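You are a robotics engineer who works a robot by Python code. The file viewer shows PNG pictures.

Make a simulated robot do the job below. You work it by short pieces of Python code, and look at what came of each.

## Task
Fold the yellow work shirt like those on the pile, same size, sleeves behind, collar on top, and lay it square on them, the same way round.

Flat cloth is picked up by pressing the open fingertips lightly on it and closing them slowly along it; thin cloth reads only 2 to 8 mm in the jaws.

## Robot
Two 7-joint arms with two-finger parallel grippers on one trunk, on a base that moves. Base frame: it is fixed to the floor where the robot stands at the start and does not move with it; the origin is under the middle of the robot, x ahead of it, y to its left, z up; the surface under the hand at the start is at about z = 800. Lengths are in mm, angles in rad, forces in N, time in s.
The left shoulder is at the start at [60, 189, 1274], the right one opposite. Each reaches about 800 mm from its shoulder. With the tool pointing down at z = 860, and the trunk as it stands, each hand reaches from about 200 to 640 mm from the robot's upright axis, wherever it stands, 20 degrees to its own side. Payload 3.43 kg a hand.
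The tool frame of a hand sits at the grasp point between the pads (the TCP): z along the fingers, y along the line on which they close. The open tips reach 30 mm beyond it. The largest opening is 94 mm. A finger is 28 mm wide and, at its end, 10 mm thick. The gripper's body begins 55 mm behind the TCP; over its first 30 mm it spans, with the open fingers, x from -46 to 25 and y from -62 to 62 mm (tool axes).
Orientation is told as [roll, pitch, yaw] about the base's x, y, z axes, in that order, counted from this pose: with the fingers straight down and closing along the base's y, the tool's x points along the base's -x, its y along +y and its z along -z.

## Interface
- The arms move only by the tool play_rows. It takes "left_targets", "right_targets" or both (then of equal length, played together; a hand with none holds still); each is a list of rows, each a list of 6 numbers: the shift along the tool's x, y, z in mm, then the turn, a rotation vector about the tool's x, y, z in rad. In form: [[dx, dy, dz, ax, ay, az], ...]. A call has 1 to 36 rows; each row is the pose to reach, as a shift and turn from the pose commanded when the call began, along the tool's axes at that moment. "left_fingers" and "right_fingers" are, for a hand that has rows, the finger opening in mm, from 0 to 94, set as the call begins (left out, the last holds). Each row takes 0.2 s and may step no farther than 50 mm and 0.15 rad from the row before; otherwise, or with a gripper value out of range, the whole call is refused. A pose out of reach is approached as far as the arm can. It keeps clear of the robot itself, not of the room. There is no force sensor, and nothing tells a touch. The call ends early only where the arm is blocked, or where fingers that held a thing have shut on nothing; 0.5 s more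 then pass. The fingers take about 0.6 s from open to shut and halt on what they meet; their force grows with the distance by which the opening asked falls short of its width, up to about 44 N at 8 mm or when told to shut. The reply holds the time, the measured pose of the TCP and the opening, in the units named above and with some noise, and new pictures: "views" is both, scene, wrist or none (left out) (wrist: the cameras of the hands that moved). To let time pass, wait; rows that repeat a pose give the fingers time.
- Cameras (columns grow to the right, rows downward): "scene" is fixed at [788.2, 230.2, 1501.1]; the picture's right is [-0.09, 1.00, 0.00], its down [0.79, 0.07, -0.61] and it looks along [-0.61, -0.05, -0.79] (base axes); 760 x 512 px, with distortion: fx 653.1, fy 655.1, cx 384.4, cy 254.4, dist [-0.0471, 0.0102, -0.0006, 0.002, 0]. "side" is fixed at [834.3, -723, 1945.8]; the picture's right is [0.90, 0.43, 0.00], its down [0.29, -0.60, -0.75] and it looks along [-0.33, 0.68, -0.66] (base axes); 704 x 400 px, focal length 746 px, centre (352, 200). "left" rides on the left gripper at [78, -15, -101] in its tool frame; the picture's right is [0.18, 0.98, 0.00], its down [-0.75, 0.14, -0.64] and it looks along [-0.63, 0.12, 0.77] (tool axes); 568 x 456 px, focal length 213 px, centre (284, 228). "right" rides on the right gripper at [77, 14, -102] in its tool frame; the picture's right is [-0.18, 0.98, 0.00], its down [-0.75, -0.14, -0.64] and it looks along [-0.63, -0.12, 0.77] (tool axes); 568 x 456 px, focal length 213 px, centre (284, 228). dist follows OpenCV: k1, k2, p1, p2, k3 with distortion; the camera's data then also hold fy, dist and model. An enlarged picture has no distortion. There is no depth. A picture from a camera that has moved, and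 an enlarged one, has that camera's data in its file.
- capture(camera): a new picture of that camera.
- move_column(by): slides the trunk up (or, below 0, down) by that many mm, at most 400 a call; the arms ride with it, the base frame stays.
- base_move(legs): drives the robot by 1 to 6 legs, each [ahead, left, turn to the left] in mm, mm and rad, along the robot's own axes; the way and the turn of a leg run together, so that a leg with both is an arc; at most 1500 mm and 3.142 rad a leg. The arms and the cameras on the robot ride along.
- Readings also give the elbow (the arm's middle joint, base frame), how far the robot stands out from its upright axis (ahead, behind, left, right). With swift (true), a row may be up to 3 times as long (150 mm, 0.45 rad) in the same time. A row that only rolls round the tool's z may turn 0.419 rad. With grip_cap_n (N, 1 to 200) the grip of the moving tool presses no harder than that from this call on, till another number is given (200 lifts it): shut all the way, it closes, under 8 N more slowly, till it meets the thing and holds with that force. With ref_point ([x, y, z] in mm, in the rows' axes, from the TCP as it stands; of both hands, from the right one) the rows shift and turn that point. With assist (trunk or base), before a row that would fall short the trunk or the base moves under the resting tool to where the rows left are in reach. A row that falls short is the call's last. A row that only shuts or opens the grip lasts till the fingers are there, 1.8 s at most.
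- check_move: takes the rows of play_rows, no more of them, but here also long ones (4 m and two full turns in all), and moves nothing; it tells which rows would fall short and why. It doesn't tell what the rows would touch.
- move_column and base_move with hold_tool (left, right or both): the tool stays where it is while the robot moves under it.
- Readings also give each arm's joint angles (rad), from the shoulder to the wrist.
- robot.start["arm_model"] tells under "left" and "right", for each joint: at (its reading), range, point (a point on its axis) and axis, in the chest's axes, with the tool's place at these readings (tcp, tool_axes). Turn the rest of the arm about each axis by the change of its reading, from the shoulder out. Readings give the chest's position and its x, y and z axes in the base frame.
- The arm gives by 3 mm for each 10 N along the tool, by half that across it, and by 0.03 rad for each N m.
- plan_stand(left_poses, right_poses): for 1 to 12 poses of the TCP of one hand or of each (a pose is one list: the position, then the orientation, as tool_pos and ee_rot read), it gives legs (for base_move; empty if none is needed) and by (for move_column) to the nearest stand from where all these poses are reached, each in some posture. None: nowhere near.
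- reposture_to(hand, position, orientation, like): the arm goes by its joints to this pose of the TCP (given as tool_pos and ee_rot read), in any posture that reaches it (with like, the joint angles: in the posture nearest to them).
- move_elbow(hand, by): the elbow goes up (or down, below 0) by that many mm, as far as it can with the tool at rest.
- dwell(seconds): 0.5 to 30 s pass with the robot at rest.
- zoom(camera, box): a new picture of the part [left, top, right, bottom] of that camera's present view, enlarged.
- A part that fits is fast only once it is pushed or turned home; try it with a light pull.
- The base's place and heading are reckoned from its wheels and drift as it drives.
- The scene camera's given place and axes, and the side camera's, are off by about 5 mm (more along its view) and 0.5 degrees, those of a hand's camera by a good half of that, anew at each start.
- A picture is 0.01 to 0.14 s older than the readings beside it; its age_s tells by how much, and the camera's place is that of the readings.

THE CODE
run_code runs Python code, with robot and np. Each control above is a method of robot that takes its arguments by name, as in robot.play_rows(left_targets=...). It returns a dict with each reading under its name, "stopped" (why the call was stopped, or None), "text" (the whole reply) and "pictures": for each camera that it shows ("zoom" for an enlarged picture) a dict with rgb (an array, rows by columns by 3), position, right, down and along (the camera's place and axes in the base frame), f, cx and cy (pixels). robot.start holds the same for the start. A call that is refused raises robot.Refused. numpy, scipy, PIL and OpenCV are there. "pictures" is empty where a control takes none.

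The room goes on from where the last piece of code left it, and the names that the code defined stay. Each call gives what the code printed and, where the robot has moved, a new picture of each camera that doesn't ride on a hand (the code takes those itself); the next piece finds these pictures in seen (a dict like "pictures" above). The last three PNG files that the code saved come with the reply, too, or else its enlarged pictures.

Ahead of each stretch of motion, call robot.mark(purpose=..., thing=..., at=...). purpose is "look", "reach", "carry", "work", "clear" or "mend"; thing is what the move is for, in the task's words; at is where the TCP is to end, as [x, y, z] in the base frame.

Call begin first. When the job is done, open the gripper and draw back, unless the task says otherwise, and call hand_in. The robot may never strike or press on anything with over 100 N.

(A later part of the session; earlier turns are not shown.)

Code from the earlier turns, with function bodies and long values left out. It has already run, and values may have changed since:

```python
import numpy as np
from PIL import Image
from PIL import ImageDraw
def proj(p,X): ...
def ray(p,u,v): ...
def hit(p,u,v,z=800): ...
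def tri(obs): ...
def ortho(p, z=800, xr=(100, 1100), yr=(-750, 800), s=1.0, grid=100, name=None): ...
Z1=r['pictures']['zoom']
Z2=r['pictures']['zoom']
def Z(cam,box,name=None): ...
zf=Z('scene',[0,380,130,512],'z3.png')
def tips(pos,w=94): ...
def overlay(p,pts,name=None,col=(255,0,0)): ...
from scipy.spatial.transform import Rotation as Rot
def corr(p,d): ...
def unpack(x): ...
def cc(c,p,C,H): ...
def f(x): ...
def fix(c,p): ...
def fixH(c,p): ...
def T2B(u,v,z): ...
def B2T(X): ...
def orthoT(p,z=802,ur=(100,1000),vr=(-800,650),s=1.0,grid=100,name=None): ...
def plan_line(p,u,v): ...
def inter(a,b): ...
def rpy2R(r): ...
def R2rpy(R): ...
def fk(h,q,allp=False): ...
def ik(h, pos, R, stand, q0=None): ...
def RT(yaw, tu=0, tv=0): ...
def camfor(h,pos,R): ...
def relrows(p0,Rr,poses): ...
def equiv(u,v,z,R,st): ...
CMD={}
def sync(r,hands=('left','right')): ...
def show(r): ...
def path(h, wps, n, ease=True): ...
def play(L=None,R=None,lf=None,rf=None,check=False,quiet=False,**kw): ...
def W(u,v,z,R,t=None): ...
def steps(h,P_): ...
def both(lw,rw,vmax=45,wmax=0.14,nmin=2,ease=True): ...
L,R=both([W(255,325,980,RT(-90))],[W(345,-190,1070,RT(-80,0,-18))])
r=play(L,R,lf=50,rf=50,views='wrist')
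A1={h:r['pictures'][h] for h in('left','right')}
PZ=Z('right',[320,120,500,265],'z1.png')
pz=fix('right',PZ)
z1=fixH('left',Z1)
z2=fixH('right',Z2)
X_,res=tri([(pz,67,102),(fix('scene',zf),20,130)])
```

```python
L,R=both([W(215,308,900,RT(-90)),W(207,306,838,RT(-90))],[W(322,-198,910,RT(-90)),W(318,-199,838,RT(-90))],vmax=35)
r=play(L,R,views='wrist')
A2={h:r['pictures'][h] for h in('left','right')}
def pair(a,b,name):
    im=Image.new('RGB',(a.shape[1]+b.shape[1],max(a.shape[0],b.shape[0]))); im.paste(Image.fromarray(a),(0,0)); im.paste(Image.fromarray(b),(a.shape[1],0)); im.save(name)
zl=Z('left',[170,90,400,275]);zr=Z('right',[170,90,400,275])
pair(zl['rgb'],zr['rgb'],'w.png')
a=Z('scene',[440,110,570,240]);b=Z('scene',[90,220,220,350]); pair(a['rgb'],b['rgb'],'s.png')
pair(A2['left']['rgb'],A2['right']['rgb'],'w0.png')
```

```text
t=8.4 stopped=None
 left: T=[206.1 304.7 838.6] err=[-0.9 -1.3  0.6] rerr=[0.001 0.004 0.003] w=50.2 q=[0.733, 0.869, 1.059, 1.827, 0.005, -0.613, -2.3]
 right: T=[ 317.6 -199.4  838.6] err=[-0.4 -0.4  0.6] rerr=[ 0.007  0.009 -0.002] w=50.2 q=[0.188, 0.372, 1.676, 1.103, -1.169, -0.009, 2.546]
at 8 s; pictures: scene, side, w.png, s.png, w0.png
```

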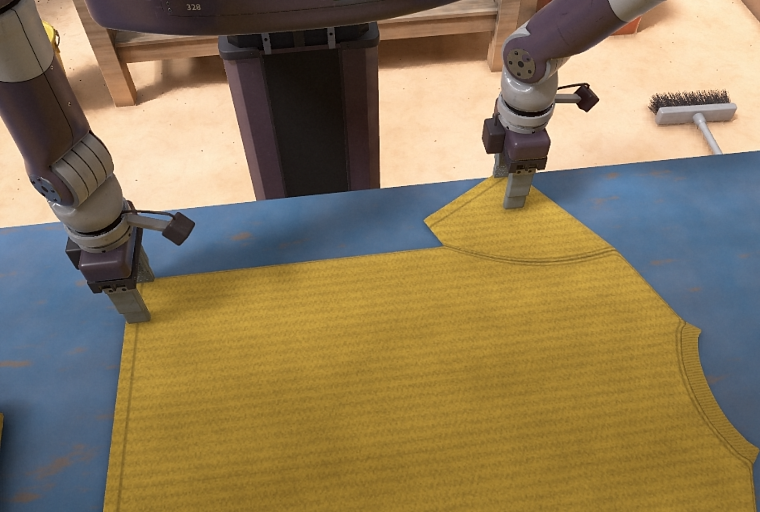

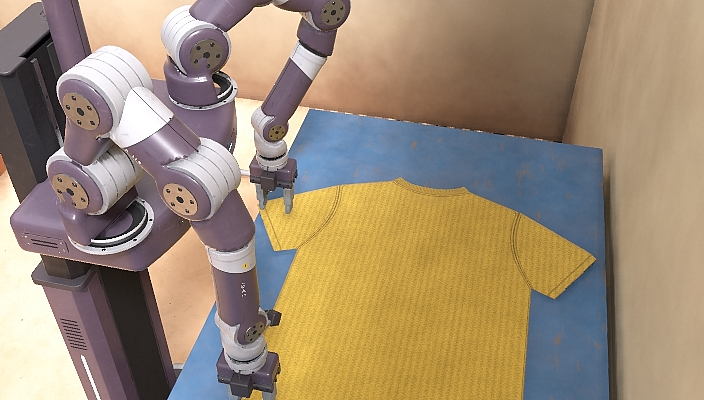

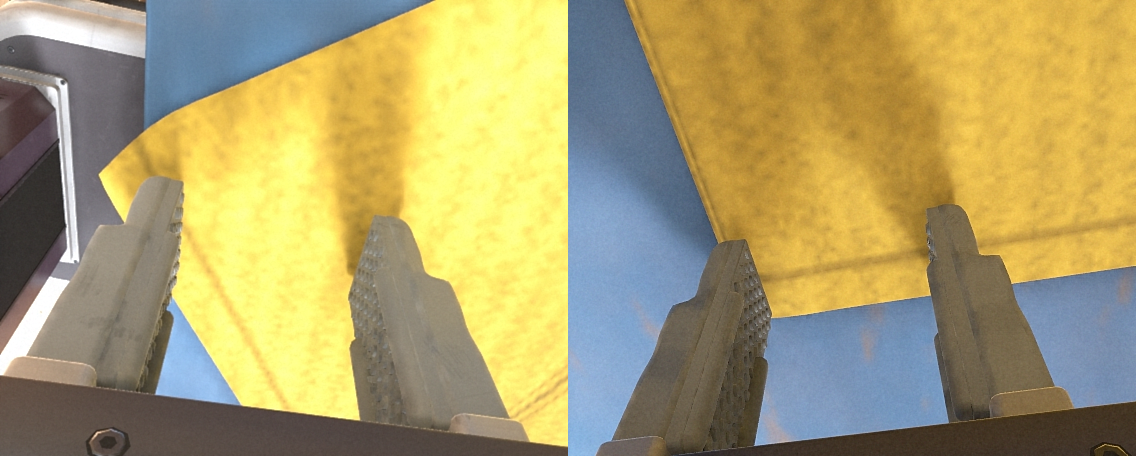

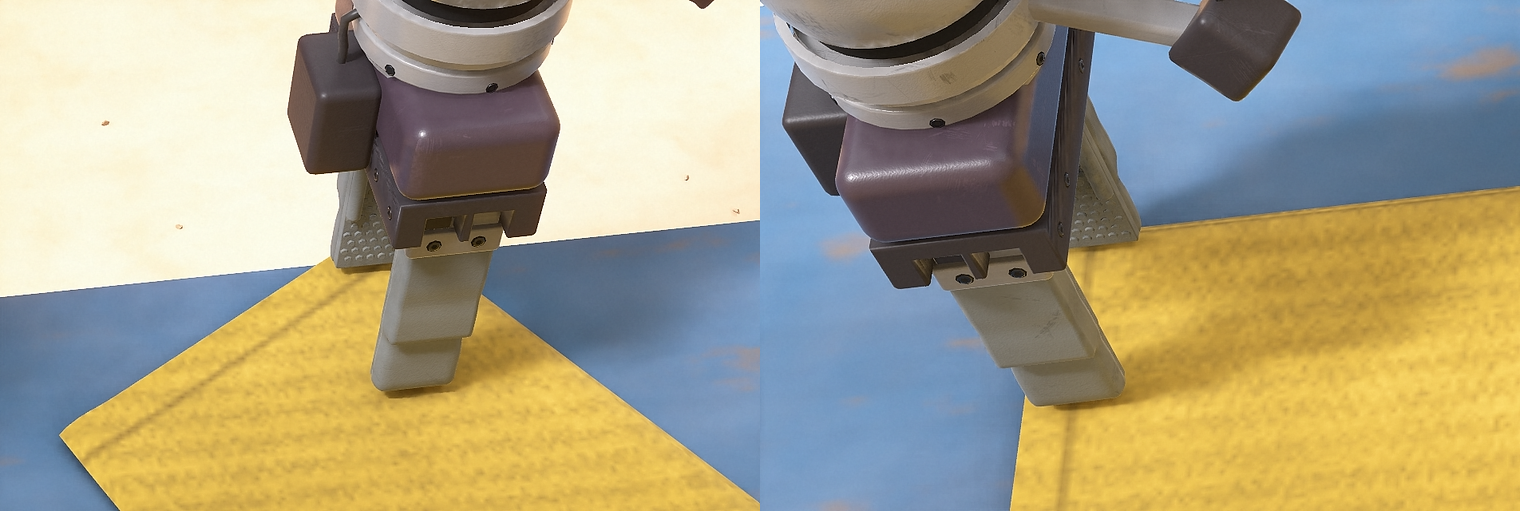

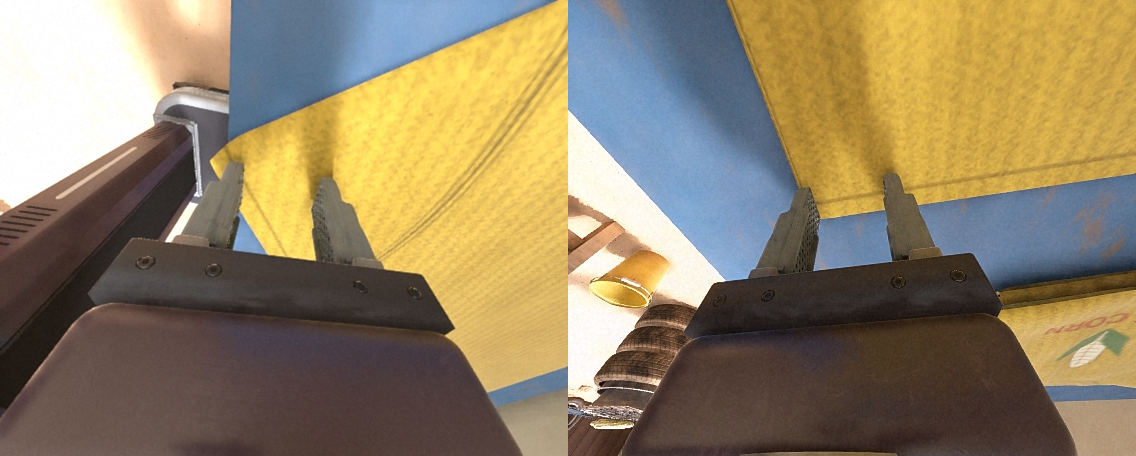

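```python
L=path('left',[W(208,307,828,RT(-90))],3); R=path('right',[W(320,-198,828,RT(-90))],3)
r=play(L,R)
a=Z('scene',[480,150,560,230]);b=Z('scene',[100,255,180,335]); pair(a['rgb'],b['rgb'],'s.png')
zl=Z('left',[200,120,360,248]);zr=Z('right',[200,120,360,248])
pair(zl['rgb'],zr['rgb'],'w.png')
```

```text
t=9.3 stopped=None
 left: T=[206.3 305.6 831.9] err=[-1.7 -1.4  3.9] rerr=[0.    0.    0.001] w=50.2 q=[0.735, 0.897, 1.058, 1.796, 0.002, -0.609, -2.3]
 right: T=[ 318.4 -197.9  832.4] err=[-1.6  0.1  4.4] rerr=[ 0.013  0.005 -0.002] w=50.2 q=[0.183, 0.414, 1.672, 1.066, -1.159, -0.014, 2.541]
at 10 s; pictures: scene, side, s.png, w.png
```

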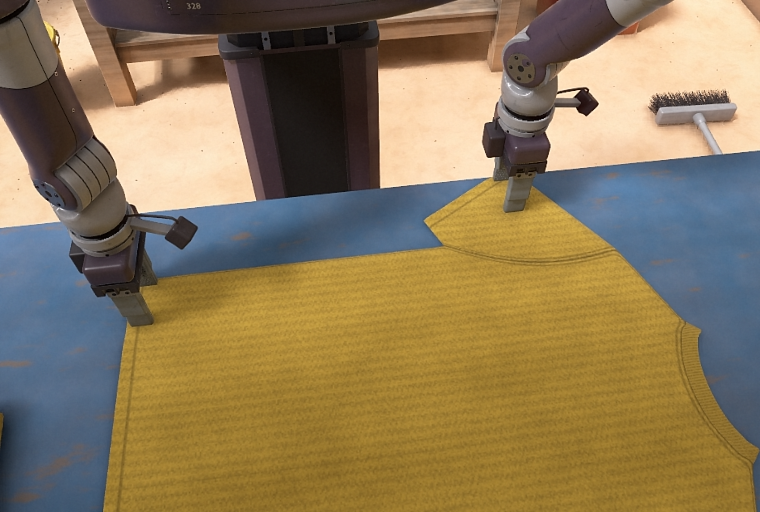

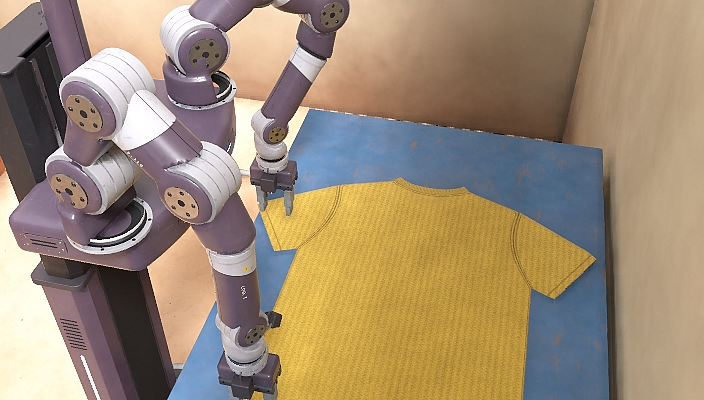

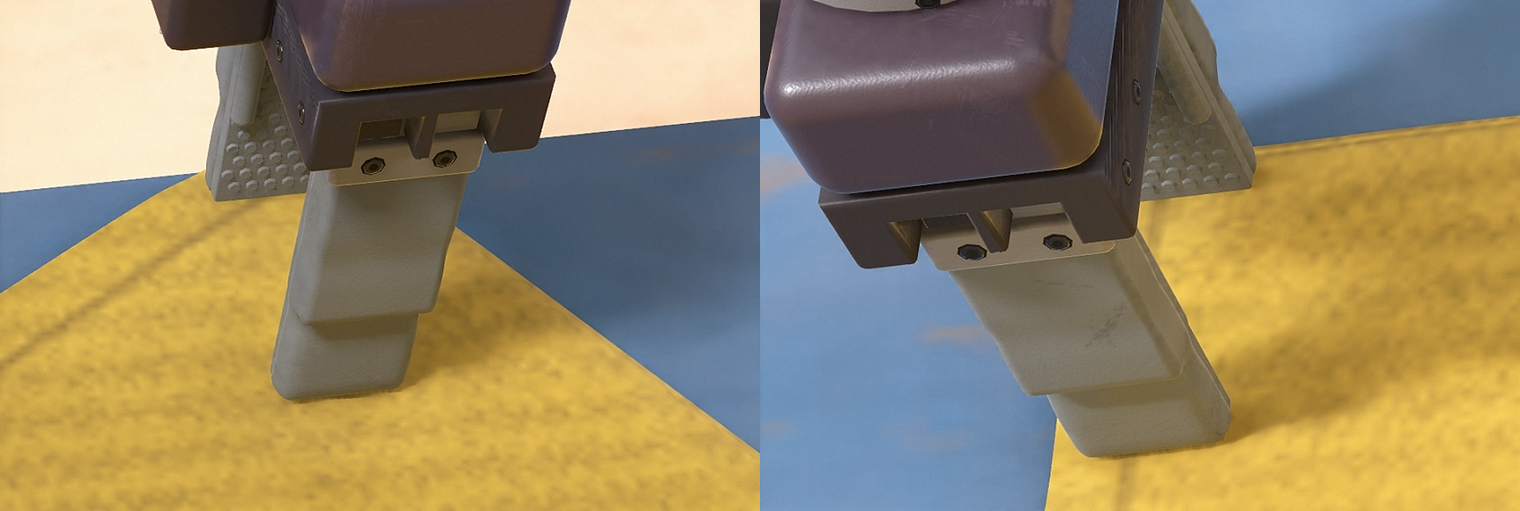

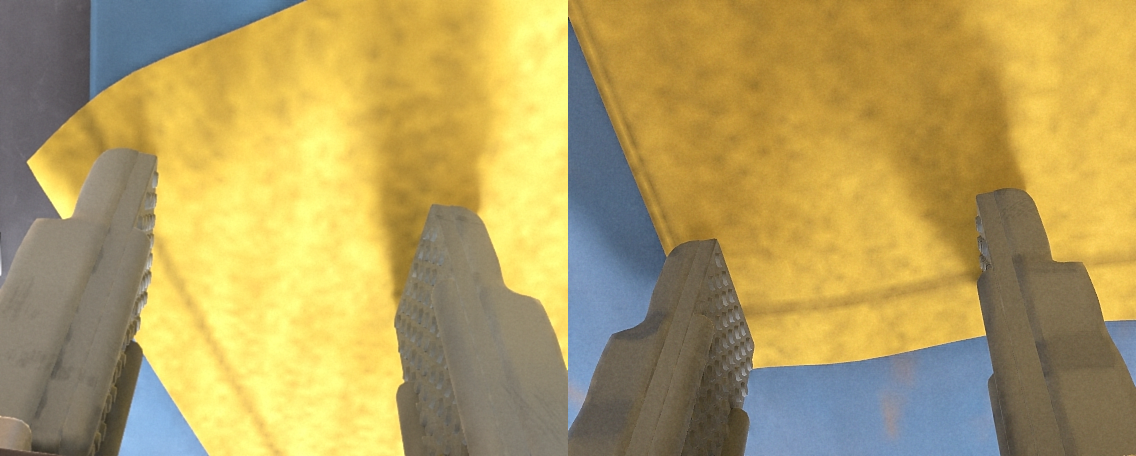

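```python
def looks(sb=None,wb=[200,120,360,248]):
    zl=Z('left',wb);zr=Z('right',wb); pair(zl['rgb'],zr['rgb'],'w.png')
    if sb:
        a=Z('scene',sb[0]);b=Z('scene',sb[1]); pair(a['rgb'],b['rgb'],'s.png')
L=path('left',[W(219,307,829,RT(-90))],2,ease=False); R=path('right',[W(331,-198,829.5,RT(-90))],2,ease=False)
r=play(L,R,lf=28,rf=28,grip_cap_n=7)
looks([[470,150,570,240],[90,250,190,340]])
```

```text
t=11.7 stopped=None
 left: T=[218.  306.1 832.2] err=[-1.  -0.9  3.2] rerr=[ 0.    -0.002  0.   ] w=27.1 q=[0.684, 0.888, 1.042, 1.794, 0.0, -0.583, -2.25]
 right: T=[ 331.1 -197.1  832.5] err=[0.1 0.9 3. ] rerr=[ 0.013  0.007 -0.006] w=26.8 q=[0.173, 0.471, 1.576, 1.108, -1.143, -0.016, 2.541]
at 12 s; pictures: scene, side, w.png, s.png
```

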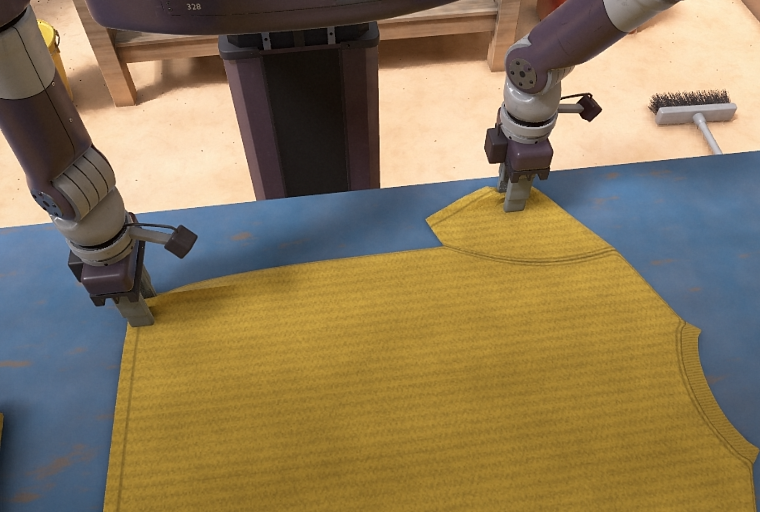

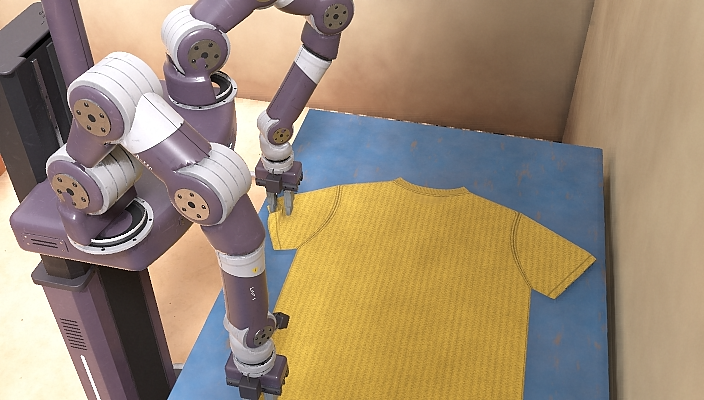

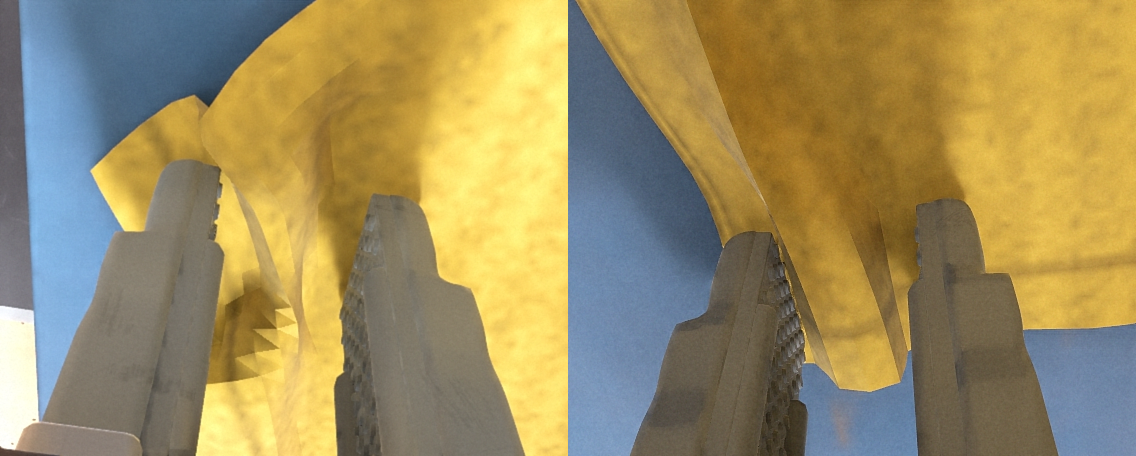

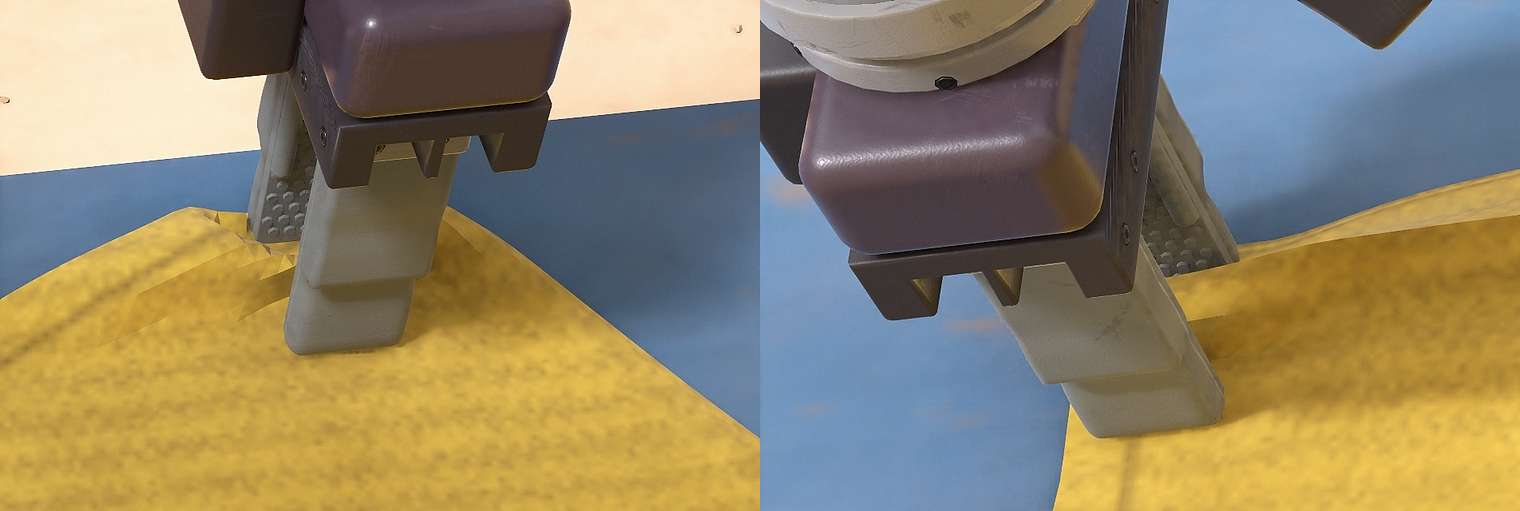

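```python
L=path('left',[W(230,307,829.5,RT(-90))],2,ease=False); R=path('right',[W(342,-198,830,RT(-90))],2,ease=False)
r=play(L+L[-1:]*2,R+R[-1:]*2,lf=0,rf=0,grip_cap_n=25)
looks([[470,150,570,240],[90,250,190,340]])
```

```text
t=13.3 stopped=None
 left: T=[228.6 305.7 832.3] err=[-1.4 -1.3  2.8] rerr=[-0.002 -0.     0.002] w=3.5 q=[0.641, 0.885, 1.025, 1.787, -0.002, -0.553, -2.203]
 right: T=[ 340.7 -196.7  832.7] err=[-1.3  1.3  2.7] rerr=[ 0.009  0.007 -0.002] w=3.5 q=[0.161, 0.515, 1.508, 1.131, -1.131, -0.012, 2.539]
at 13 s; pictures: scene, side, w.png, s.png
```

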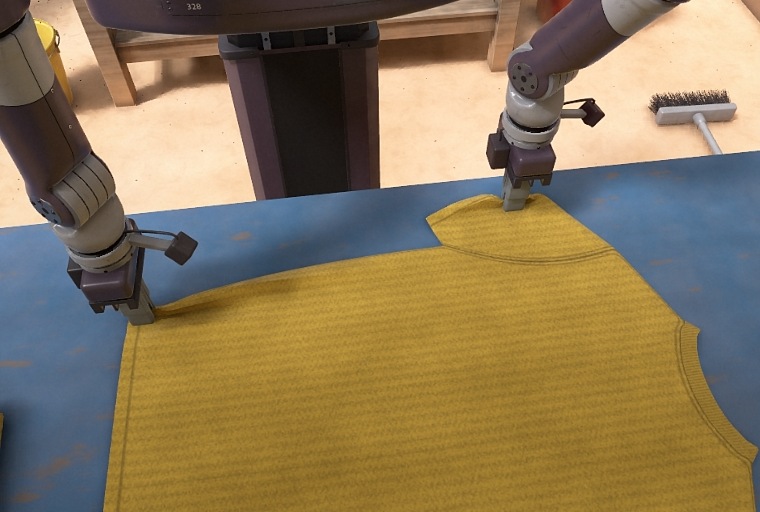

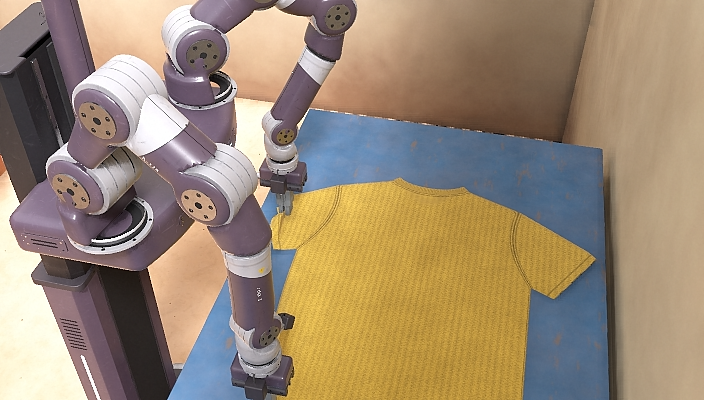

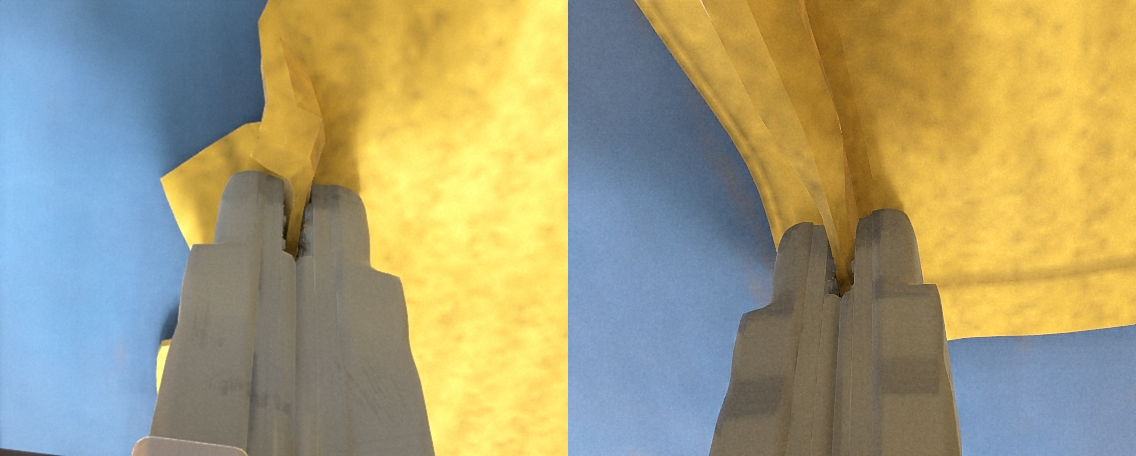

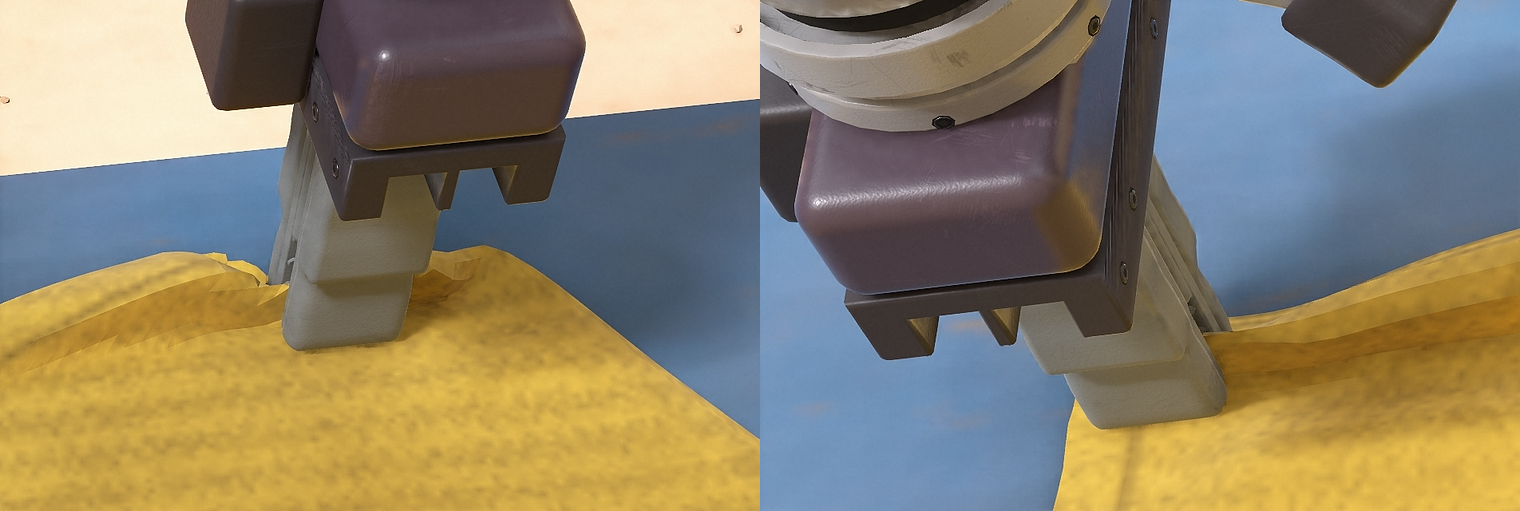

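```python
def tipW(u,v,zt,R): 
    return (T2B(u,v,zt)-30*R[:,2],R)
def arcL(ph):
    s=np.radians(ph); R=RT(-90,-12*max(0,(ph-30)/150))
    return tipW(394.5-165*np.cos(s),307,802+150*np.sin(s)+10*ph/180,R)
def arcR(ph):
    s=np.radians(ph); R=RT(-90,-30*max(0,(ph-20)/160))
    return tipW(390-48.5*np.cos(s),-198,802+44*np.sin(s)+12*ph/180,R)
phs=[4,11,19,28,37,46,55,64,73,82,91,99,105]
L=[arcL(p) for p in phs];R=[arcR(p) for p in phs]
ph2=list(np.linspace(112,180,9))
play(L+[arcL(p) for p in ph2],R+[arcR(p) for p in ph2],check=True)
robot.mark(purpose='work',thing='yellow work shirt, fold the near side in',at=[float(x) for x in arcL(180)[0]])
r=play(L,R,views='wrist')
pair(r['pictures']['left']['rgb'],r['pictures']['right']['rgb'],'w.png')
a=Z('side',[170,100,450,400],'z1.png')
```

```text
left hand would fall short: row 10, 11, 12, 13, 14, 15, 16, 17, 18, 19, 20, 21, 22 (row 10: the arm can't take that pose from this posture; short by 16.0 mm and 0.017 rad; another posture of the arm reaches the last pose; with assist the robot looks for a place from which the rows are in reach)
t=16.8 stopped=None
 left: T=[358.4 306.  982.6] err=[-81.9  -1.    0. ] rerr=[ 0.007 -0.041 -0.004] w=3.5 q=[0.333, 0.785, 0.141, 2.288, 0.853, -0.024, -2.756]
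 right: T=[ 389.  -197.9  879.3] err=[-21.8   0.1  -1. ] rerr=[ 0.031 -0.064 -0.002] w=3.7 q=[0.122, 1.475, -0.482, 2.22, -0.072, 0.134, 1.515]
at 17 s; pictures: scene, side, w.png, z1.png
```

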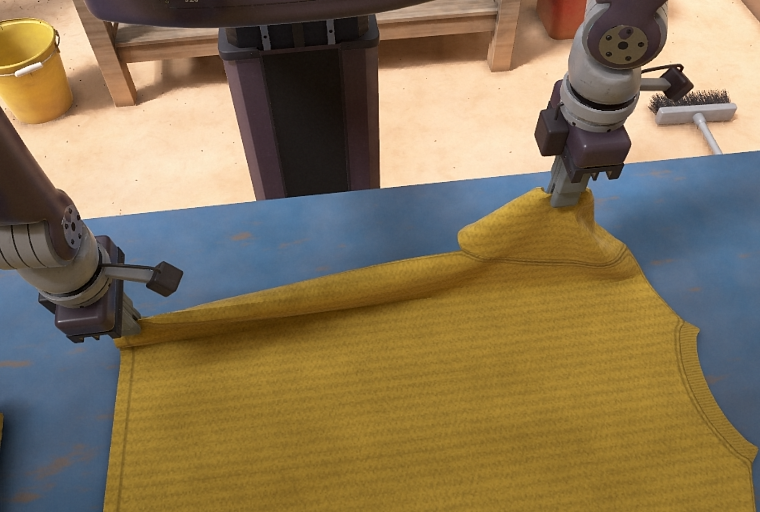

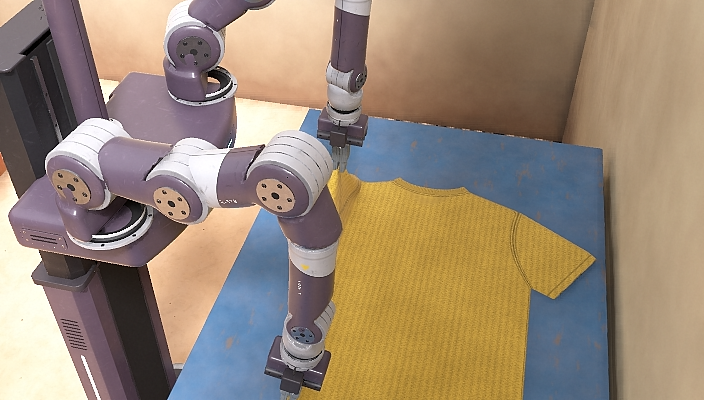

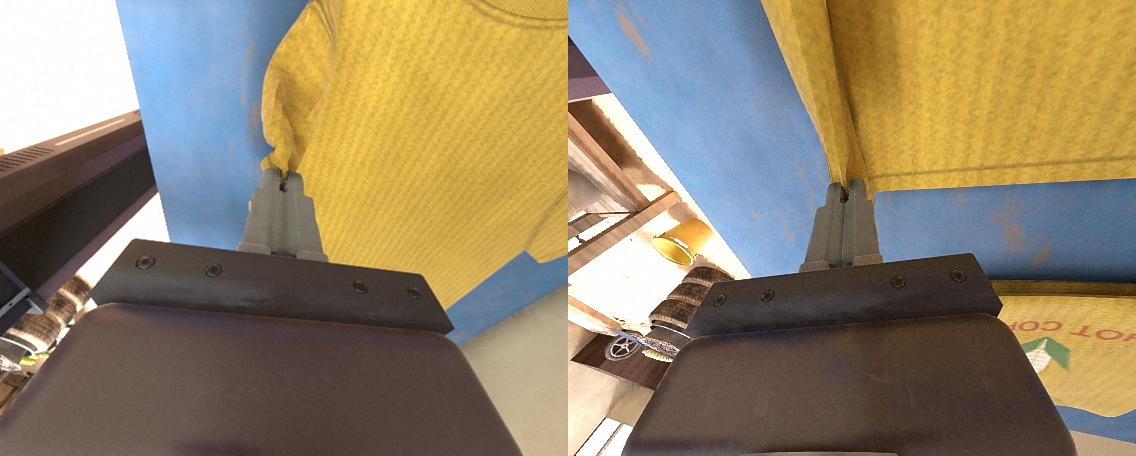

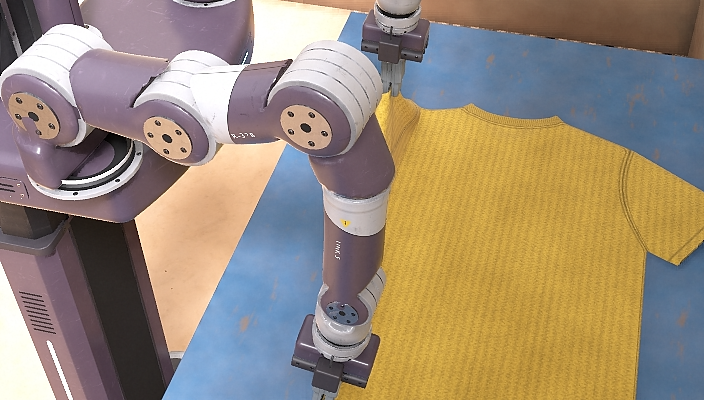

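```python
print(r['text'])
sync(r)
ph2=list(np.linspace(88,180,11))
for name,f_ in [('same',arcL),
  ('vertical',lambda ph:(arcL(ph)[0],RT(-90))),
  ('lean more',lambda ph:(arcL(ph)[0],RT(-90,-12))),
  ('fwd',lambda ph:(arcL(ph)[0],RT(-90,5)))]:
    print(name); play([f_(p) for p in ph2],[arcR(p) for p in ph2],check=True)
```

```text
time: 16.8
left_tool_pos: [281.7, 377.8, 982.6]
left_ee_rot: [-0.063, -0.002, -1.351]
left_grip_width: 3.5
left_joint angles: [0.333, 0.785, 0.141, 2.288, 0.853, -0.024, -2.756]
left_elbow: [278.9, 372.0, 1461.1]
left hand out of reach, approached as far as the arm can: row 10 (row 10: the arm can't take that pose from this posture; short by 16.0 mm and 0.017 rad)
right_tool_pos: [423.2, -106.8, 879.3]
right_ee_rot: [-0.209, 0.016, -1.349]
right_grip_width: 3.7
right_joint angles: [0.122, 1.475, -0.482, 2.22, -0.072, 0.134, 1.515]
right_elbow: [448.2, -103.0, 1353.1]
left joints allow a turn about the tool's z of: [0.349, -1.745]
right joints allow a turn about the tool's z of: [1.396, -4.538]
trunk travel left (down, up): [-843.0, 147.0]
robot x, y, heading: [41.4, 37.2, 0.216]
stands out: [450.0, 240.0, 380.0, 280.0]
chest position: [42.7, 40.0, 1280.1]
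chest axes: [[0.9762, 0.2167, -0.0021], [-0.2167, 0.9762, -0.0004], [0.0019, 0.0009, 1.0]]
same
left hand would fall short: row 1, 2, 3, 4, 5, 6, 7, 8, 9, 10, 11 (row 1: joint 7 at its end (1 is at the shoulder); short by 24.0 mm and 0.017 rad; another posture of the arm reaches the last pose; with assist the robot looks for a place from which the rows are in reach)
vertical
every row is in reach
lean more
left hand would fall short: row 1, 2, 3, 4, 5, 6, 7, 8, 9, 10, 11 (row 1: the arm can't take that pose from this posture; short by 32.0 mm and 0.14 rad; another posture of the arm reaches the last pose; with assist the robot looks for a place from which the rows are in reach)
fwd
every row is in reach
at 17 s; pictures: scene, side
```

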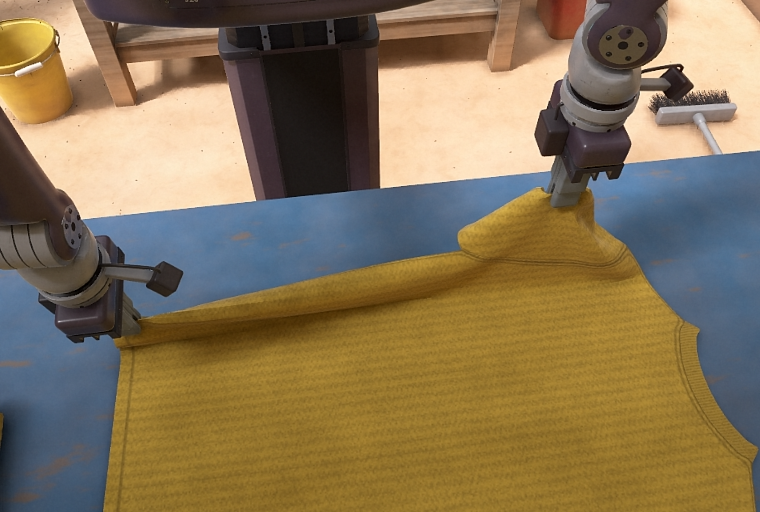

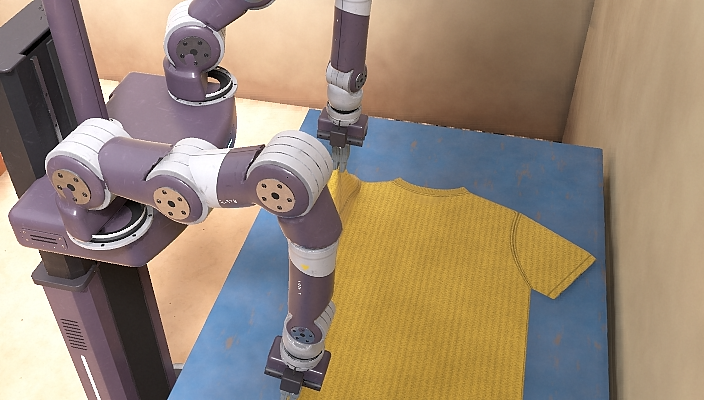

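```python
def go(L=None,R=None,**kw):
    c=robot.check_move(**({'left_targets':relrows(*CMD['left'],L)} if L else {}),**({'right_targets':relrows(*CMD['right'],R)} if R else {}))
    if 'every row is in reach' not in c['text']:
        print('NOT PLAYED:',c['text']); return None
    r=play(L,R,**kw)
    if 'out of reach' in r['text']: print(r['text'])
    return r
def arcL(ph):
    s=np.radians(ph); R=RT(-90,-10*max(0,(ph-120)/60))
    return tipW(394.5-165*np.cos(s),307,802+150*np.sin(s)+10*ph/180,R)
ph2=[86,95,104,113,122,131,140,148,155,160]
r=go([arcL(p) for p in ph2],[arcR(p) for p in ph2],views='wrist')
if r:
    pair(r['pictures']['left']['rgb'],r['pictures']['right']['rgb'],'w.png')
    a=Z('side',[220,140,480,400],'z1.png')
```

```text
t=20.3 stopped=None
 left: T=[552.1 307.6 891.5] err=[-1.   0.6 -0.5] rerr=[ 0.005 -0.     0.005] w=3.5 q=[0.194, 1.443, -0.216, 1.442, -0.047, 0.581, -1.712]
 right: T=[ 448.  -198.6  855. ] err=[-0.8 -0.6  0.4] rerr=[-0.001 -0.002 -0.002] w=3.7 q=[0.084, 1.662, -0.445, 1.632, -0.059, 0.745, 1.536]
at 21 s; pictures: scene, side, w.png, z1.png
```

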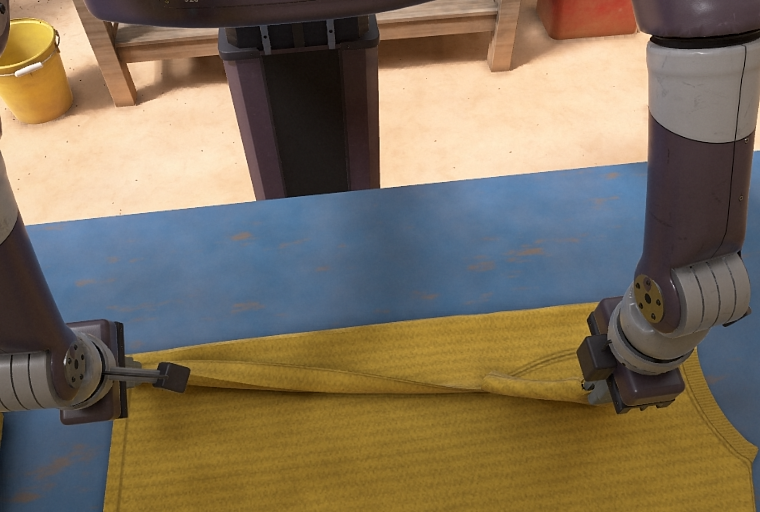

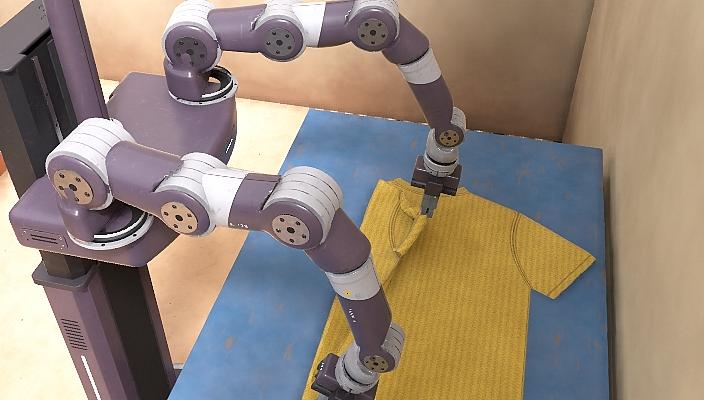

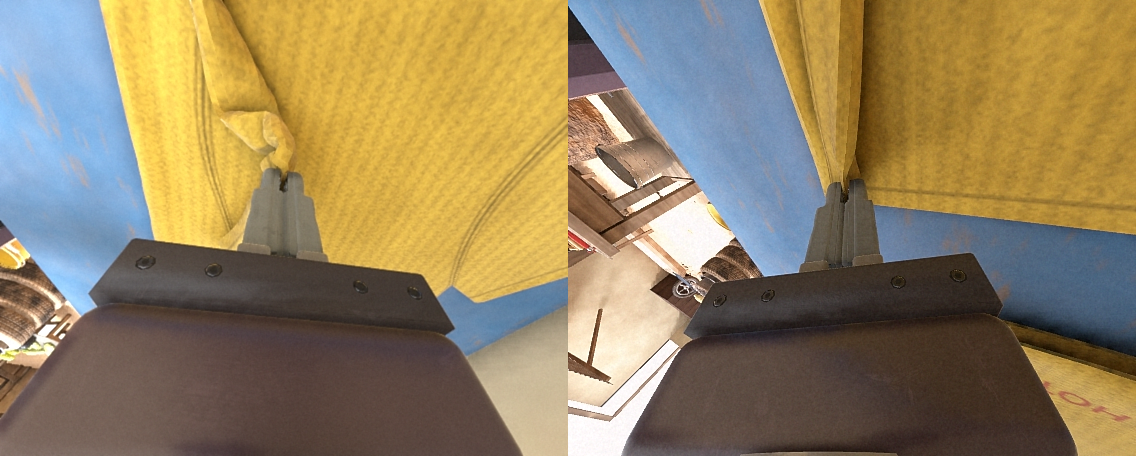

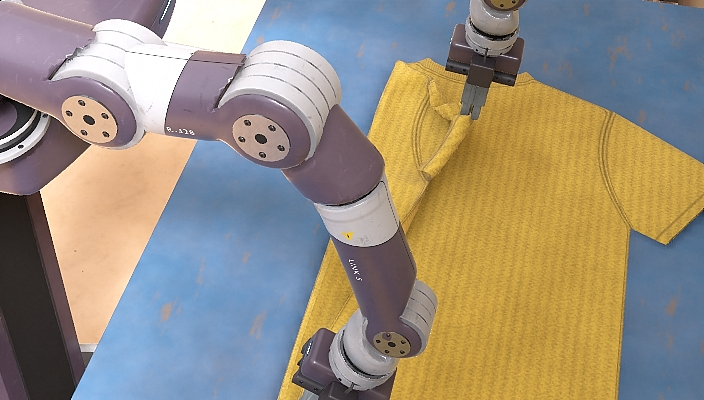

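```python
def maps(z=804,ur=(250,950),vr=(-350,560),s=1.5,name='o.png',cams=('side','scene'),grid=50,lines=(397.3,673.3)):
    ps=[fix(c,robot.capture(camera=c)['pictures'][c]) for c in cams]
    im=orthoT(ps,z=z,ur=ur,vr=vr,s=s,grid=grid); d=ImageDraw.Draw(im,'RGBA')
    for u in lines: d.line([(0,(ur[1]-u)*s),(im.width,(ur[1]-u)*s)],fill=(255,0,0,130))
    im.save(name); return ps
maps(ur=(300,700))
a=Z('scene',[90,310,350,450]);b=Z('scene',[430,280,720,450]); pair(a['rgb'],b['rgb'],'s.png')
looks(wb=[150,0,400,200])
```

```text
at 21 s; pictures: o.png, s.png, w.png
```

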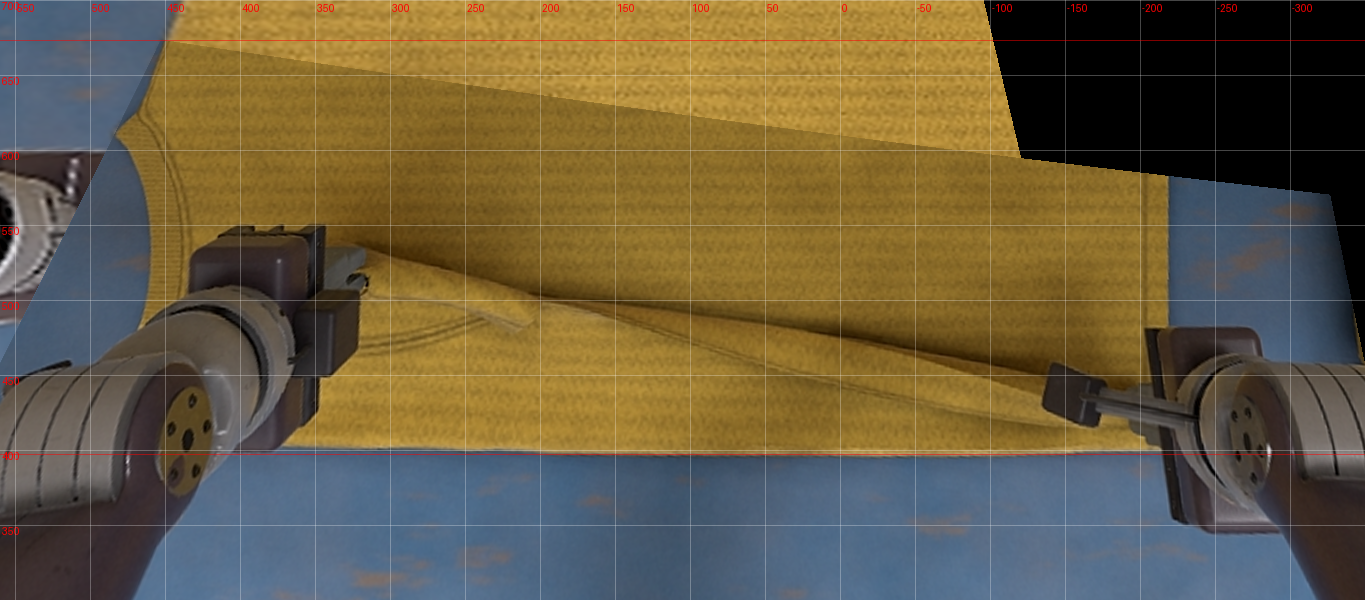

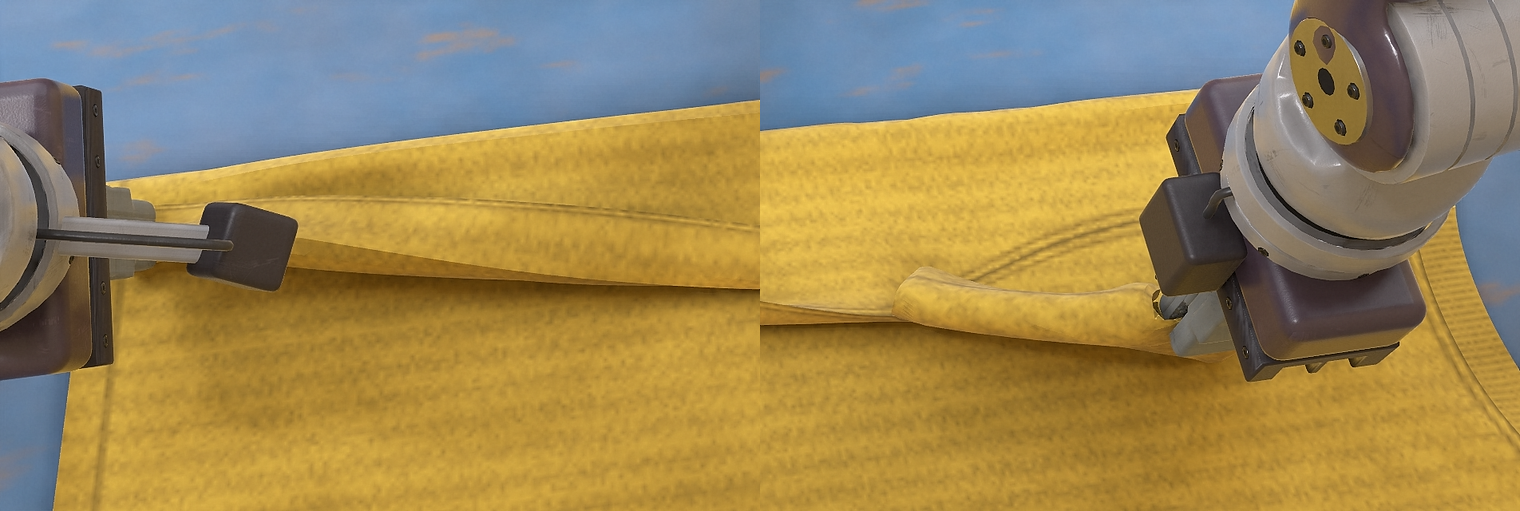

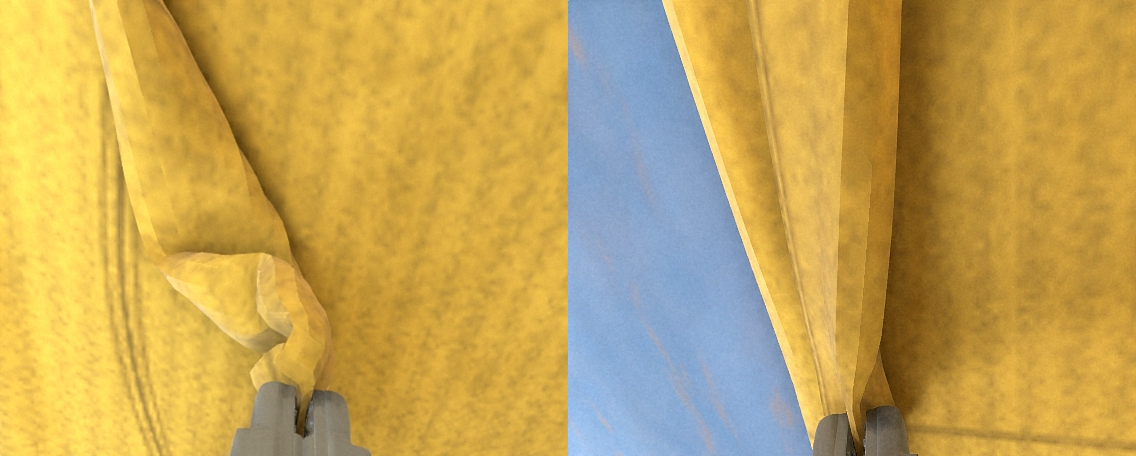

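```python
L=path('left',[tipW(550,307,815,RT(-90,-10))],4);R=path('right',[tipW(434,-198,819,RT(-90,-28))],4)
r=go(L,R)
robot.mark(purpose='work',thing='yellow work shirt, let go and stroke the near flap flat',at=[float(x) for x in T2B(640,307,840)])
L=path('left',[tipW(560,307,815,RT(-90,-4))],3);R=path('right',[tipW(440,-198,818,RT(-90,-18))],3)
r=go(L,R,lf=44,rf=44)
a=Z('scene',[90,310,350,450]);b=Z('scene',[430,280,720,450]); pair(a['rgb'],b['rgb'],'s.png')
looks(wb=[150,20,400,220])
```

```text
t=21.7 stopped=None
 left: T=[554.4 308.1 844.2] err=[-0.8  1.1 -0.3] rerr=[0.002 0.001 0.007] w=3.5 q=[0.192, 1.628, -0.222, 1.206, -0.051, 0.7, -1.709]
 right: T=[ 448.4 -198.1  845.3] err=[ 0.3 -0.1 -0.2] rerr=[-0.005 -0.001 -0.002] w=3.7 q=[0.08, 1.709, -0.44, 1.555, -0.061, 0.805, 1.541]
t=23.0 stopped=None
 left: T=[561.2 307.9 844.1] err=[-0.9  0.9 -0.8] rerr=[ 0.    -0.001  0.007] w=43.6 q=[0.197, 1.574, -0.195, 1.3, -0.026, 0.529, -1.733]
 right: T=[ 449.6 -198.   846.7] err=[ 0.3 -0.   0.2] rerr=[-0.001  0.005 -0.002] w=43.8 q=[0.089, 1.613, -0.419, 1.751, -0.058, 0.515, 1.532]
at 23 s; pictures: scene, side, s.png, w.png
```

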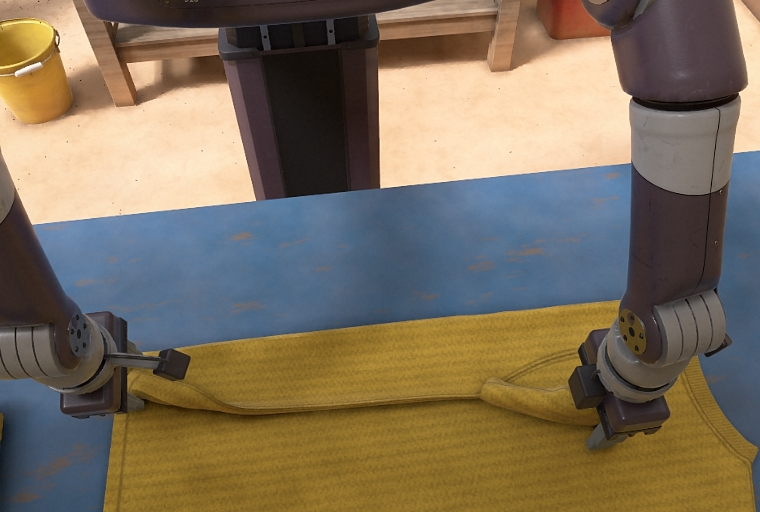

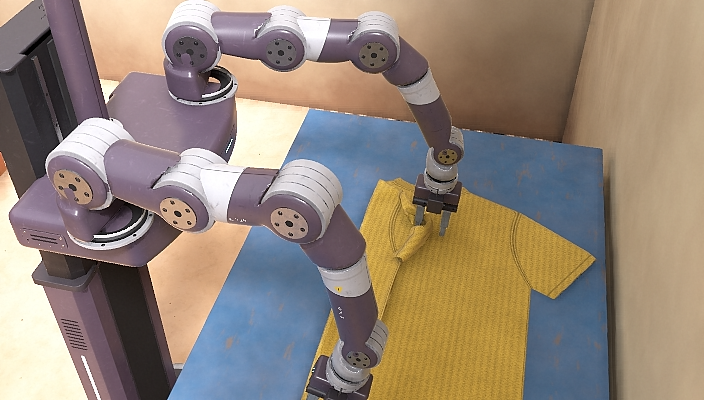

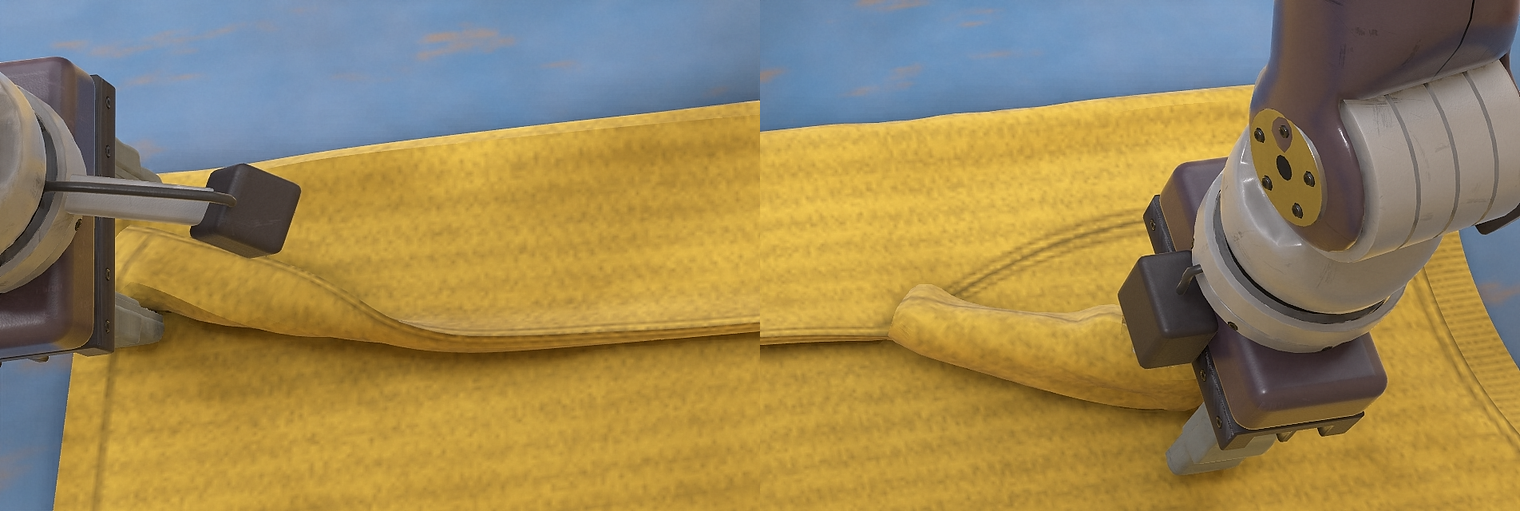

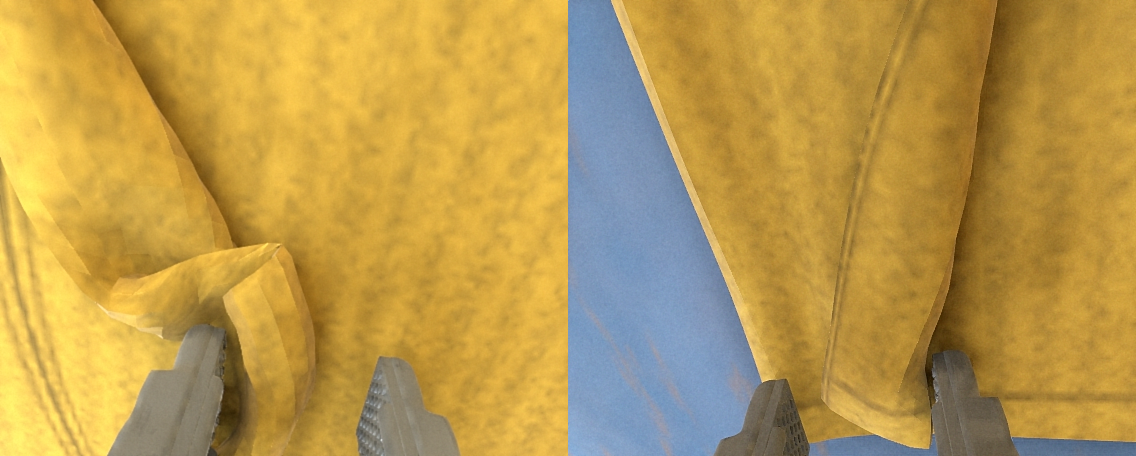

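```python
L,R=both([tipW(585,307,811,RT(-90,0)),tipW(660,307,811,RT(-90,6)),tipW(685,300,850,RT(-90,12))],
         [tipW(465,-197,811,RT(-90,-3)),tipW(530,-195,810,RT(-90,0)),tipW(560,-195,850,RT(-90,0))],vmax=18)
r=go(L,R)
a=Z('scene',[90,310,350,470]);b=Z('scene',[430,280,720,470]); pair(a['rgb'],b['rgb'],'s.png')
looks(wb=[60,0,400,273])
maps(ur=(300,750))
```

```text
t=26.5 stopped=None
 left: T=[678.3 301.3 878.8] err=[-0.5  1.3 -0.5] rerr=[0.002 0.002 0.005] w=43.6 q=[0.162, 1.679, -0.262, 0.969, 0.058, 0.548, -1.77]
 right: T=[ 559.8 -195.4  879.5] err=[-0.2 -0.4 -0.5] rerr=[-0.003  0.001 -0.002] w=43.8 q=[0.072, 1.55, -0.435, 1.635, -0.009, 0.387, 1.504]
at 26 s; pictures: scene, side, s.png, w.png, o.png
```

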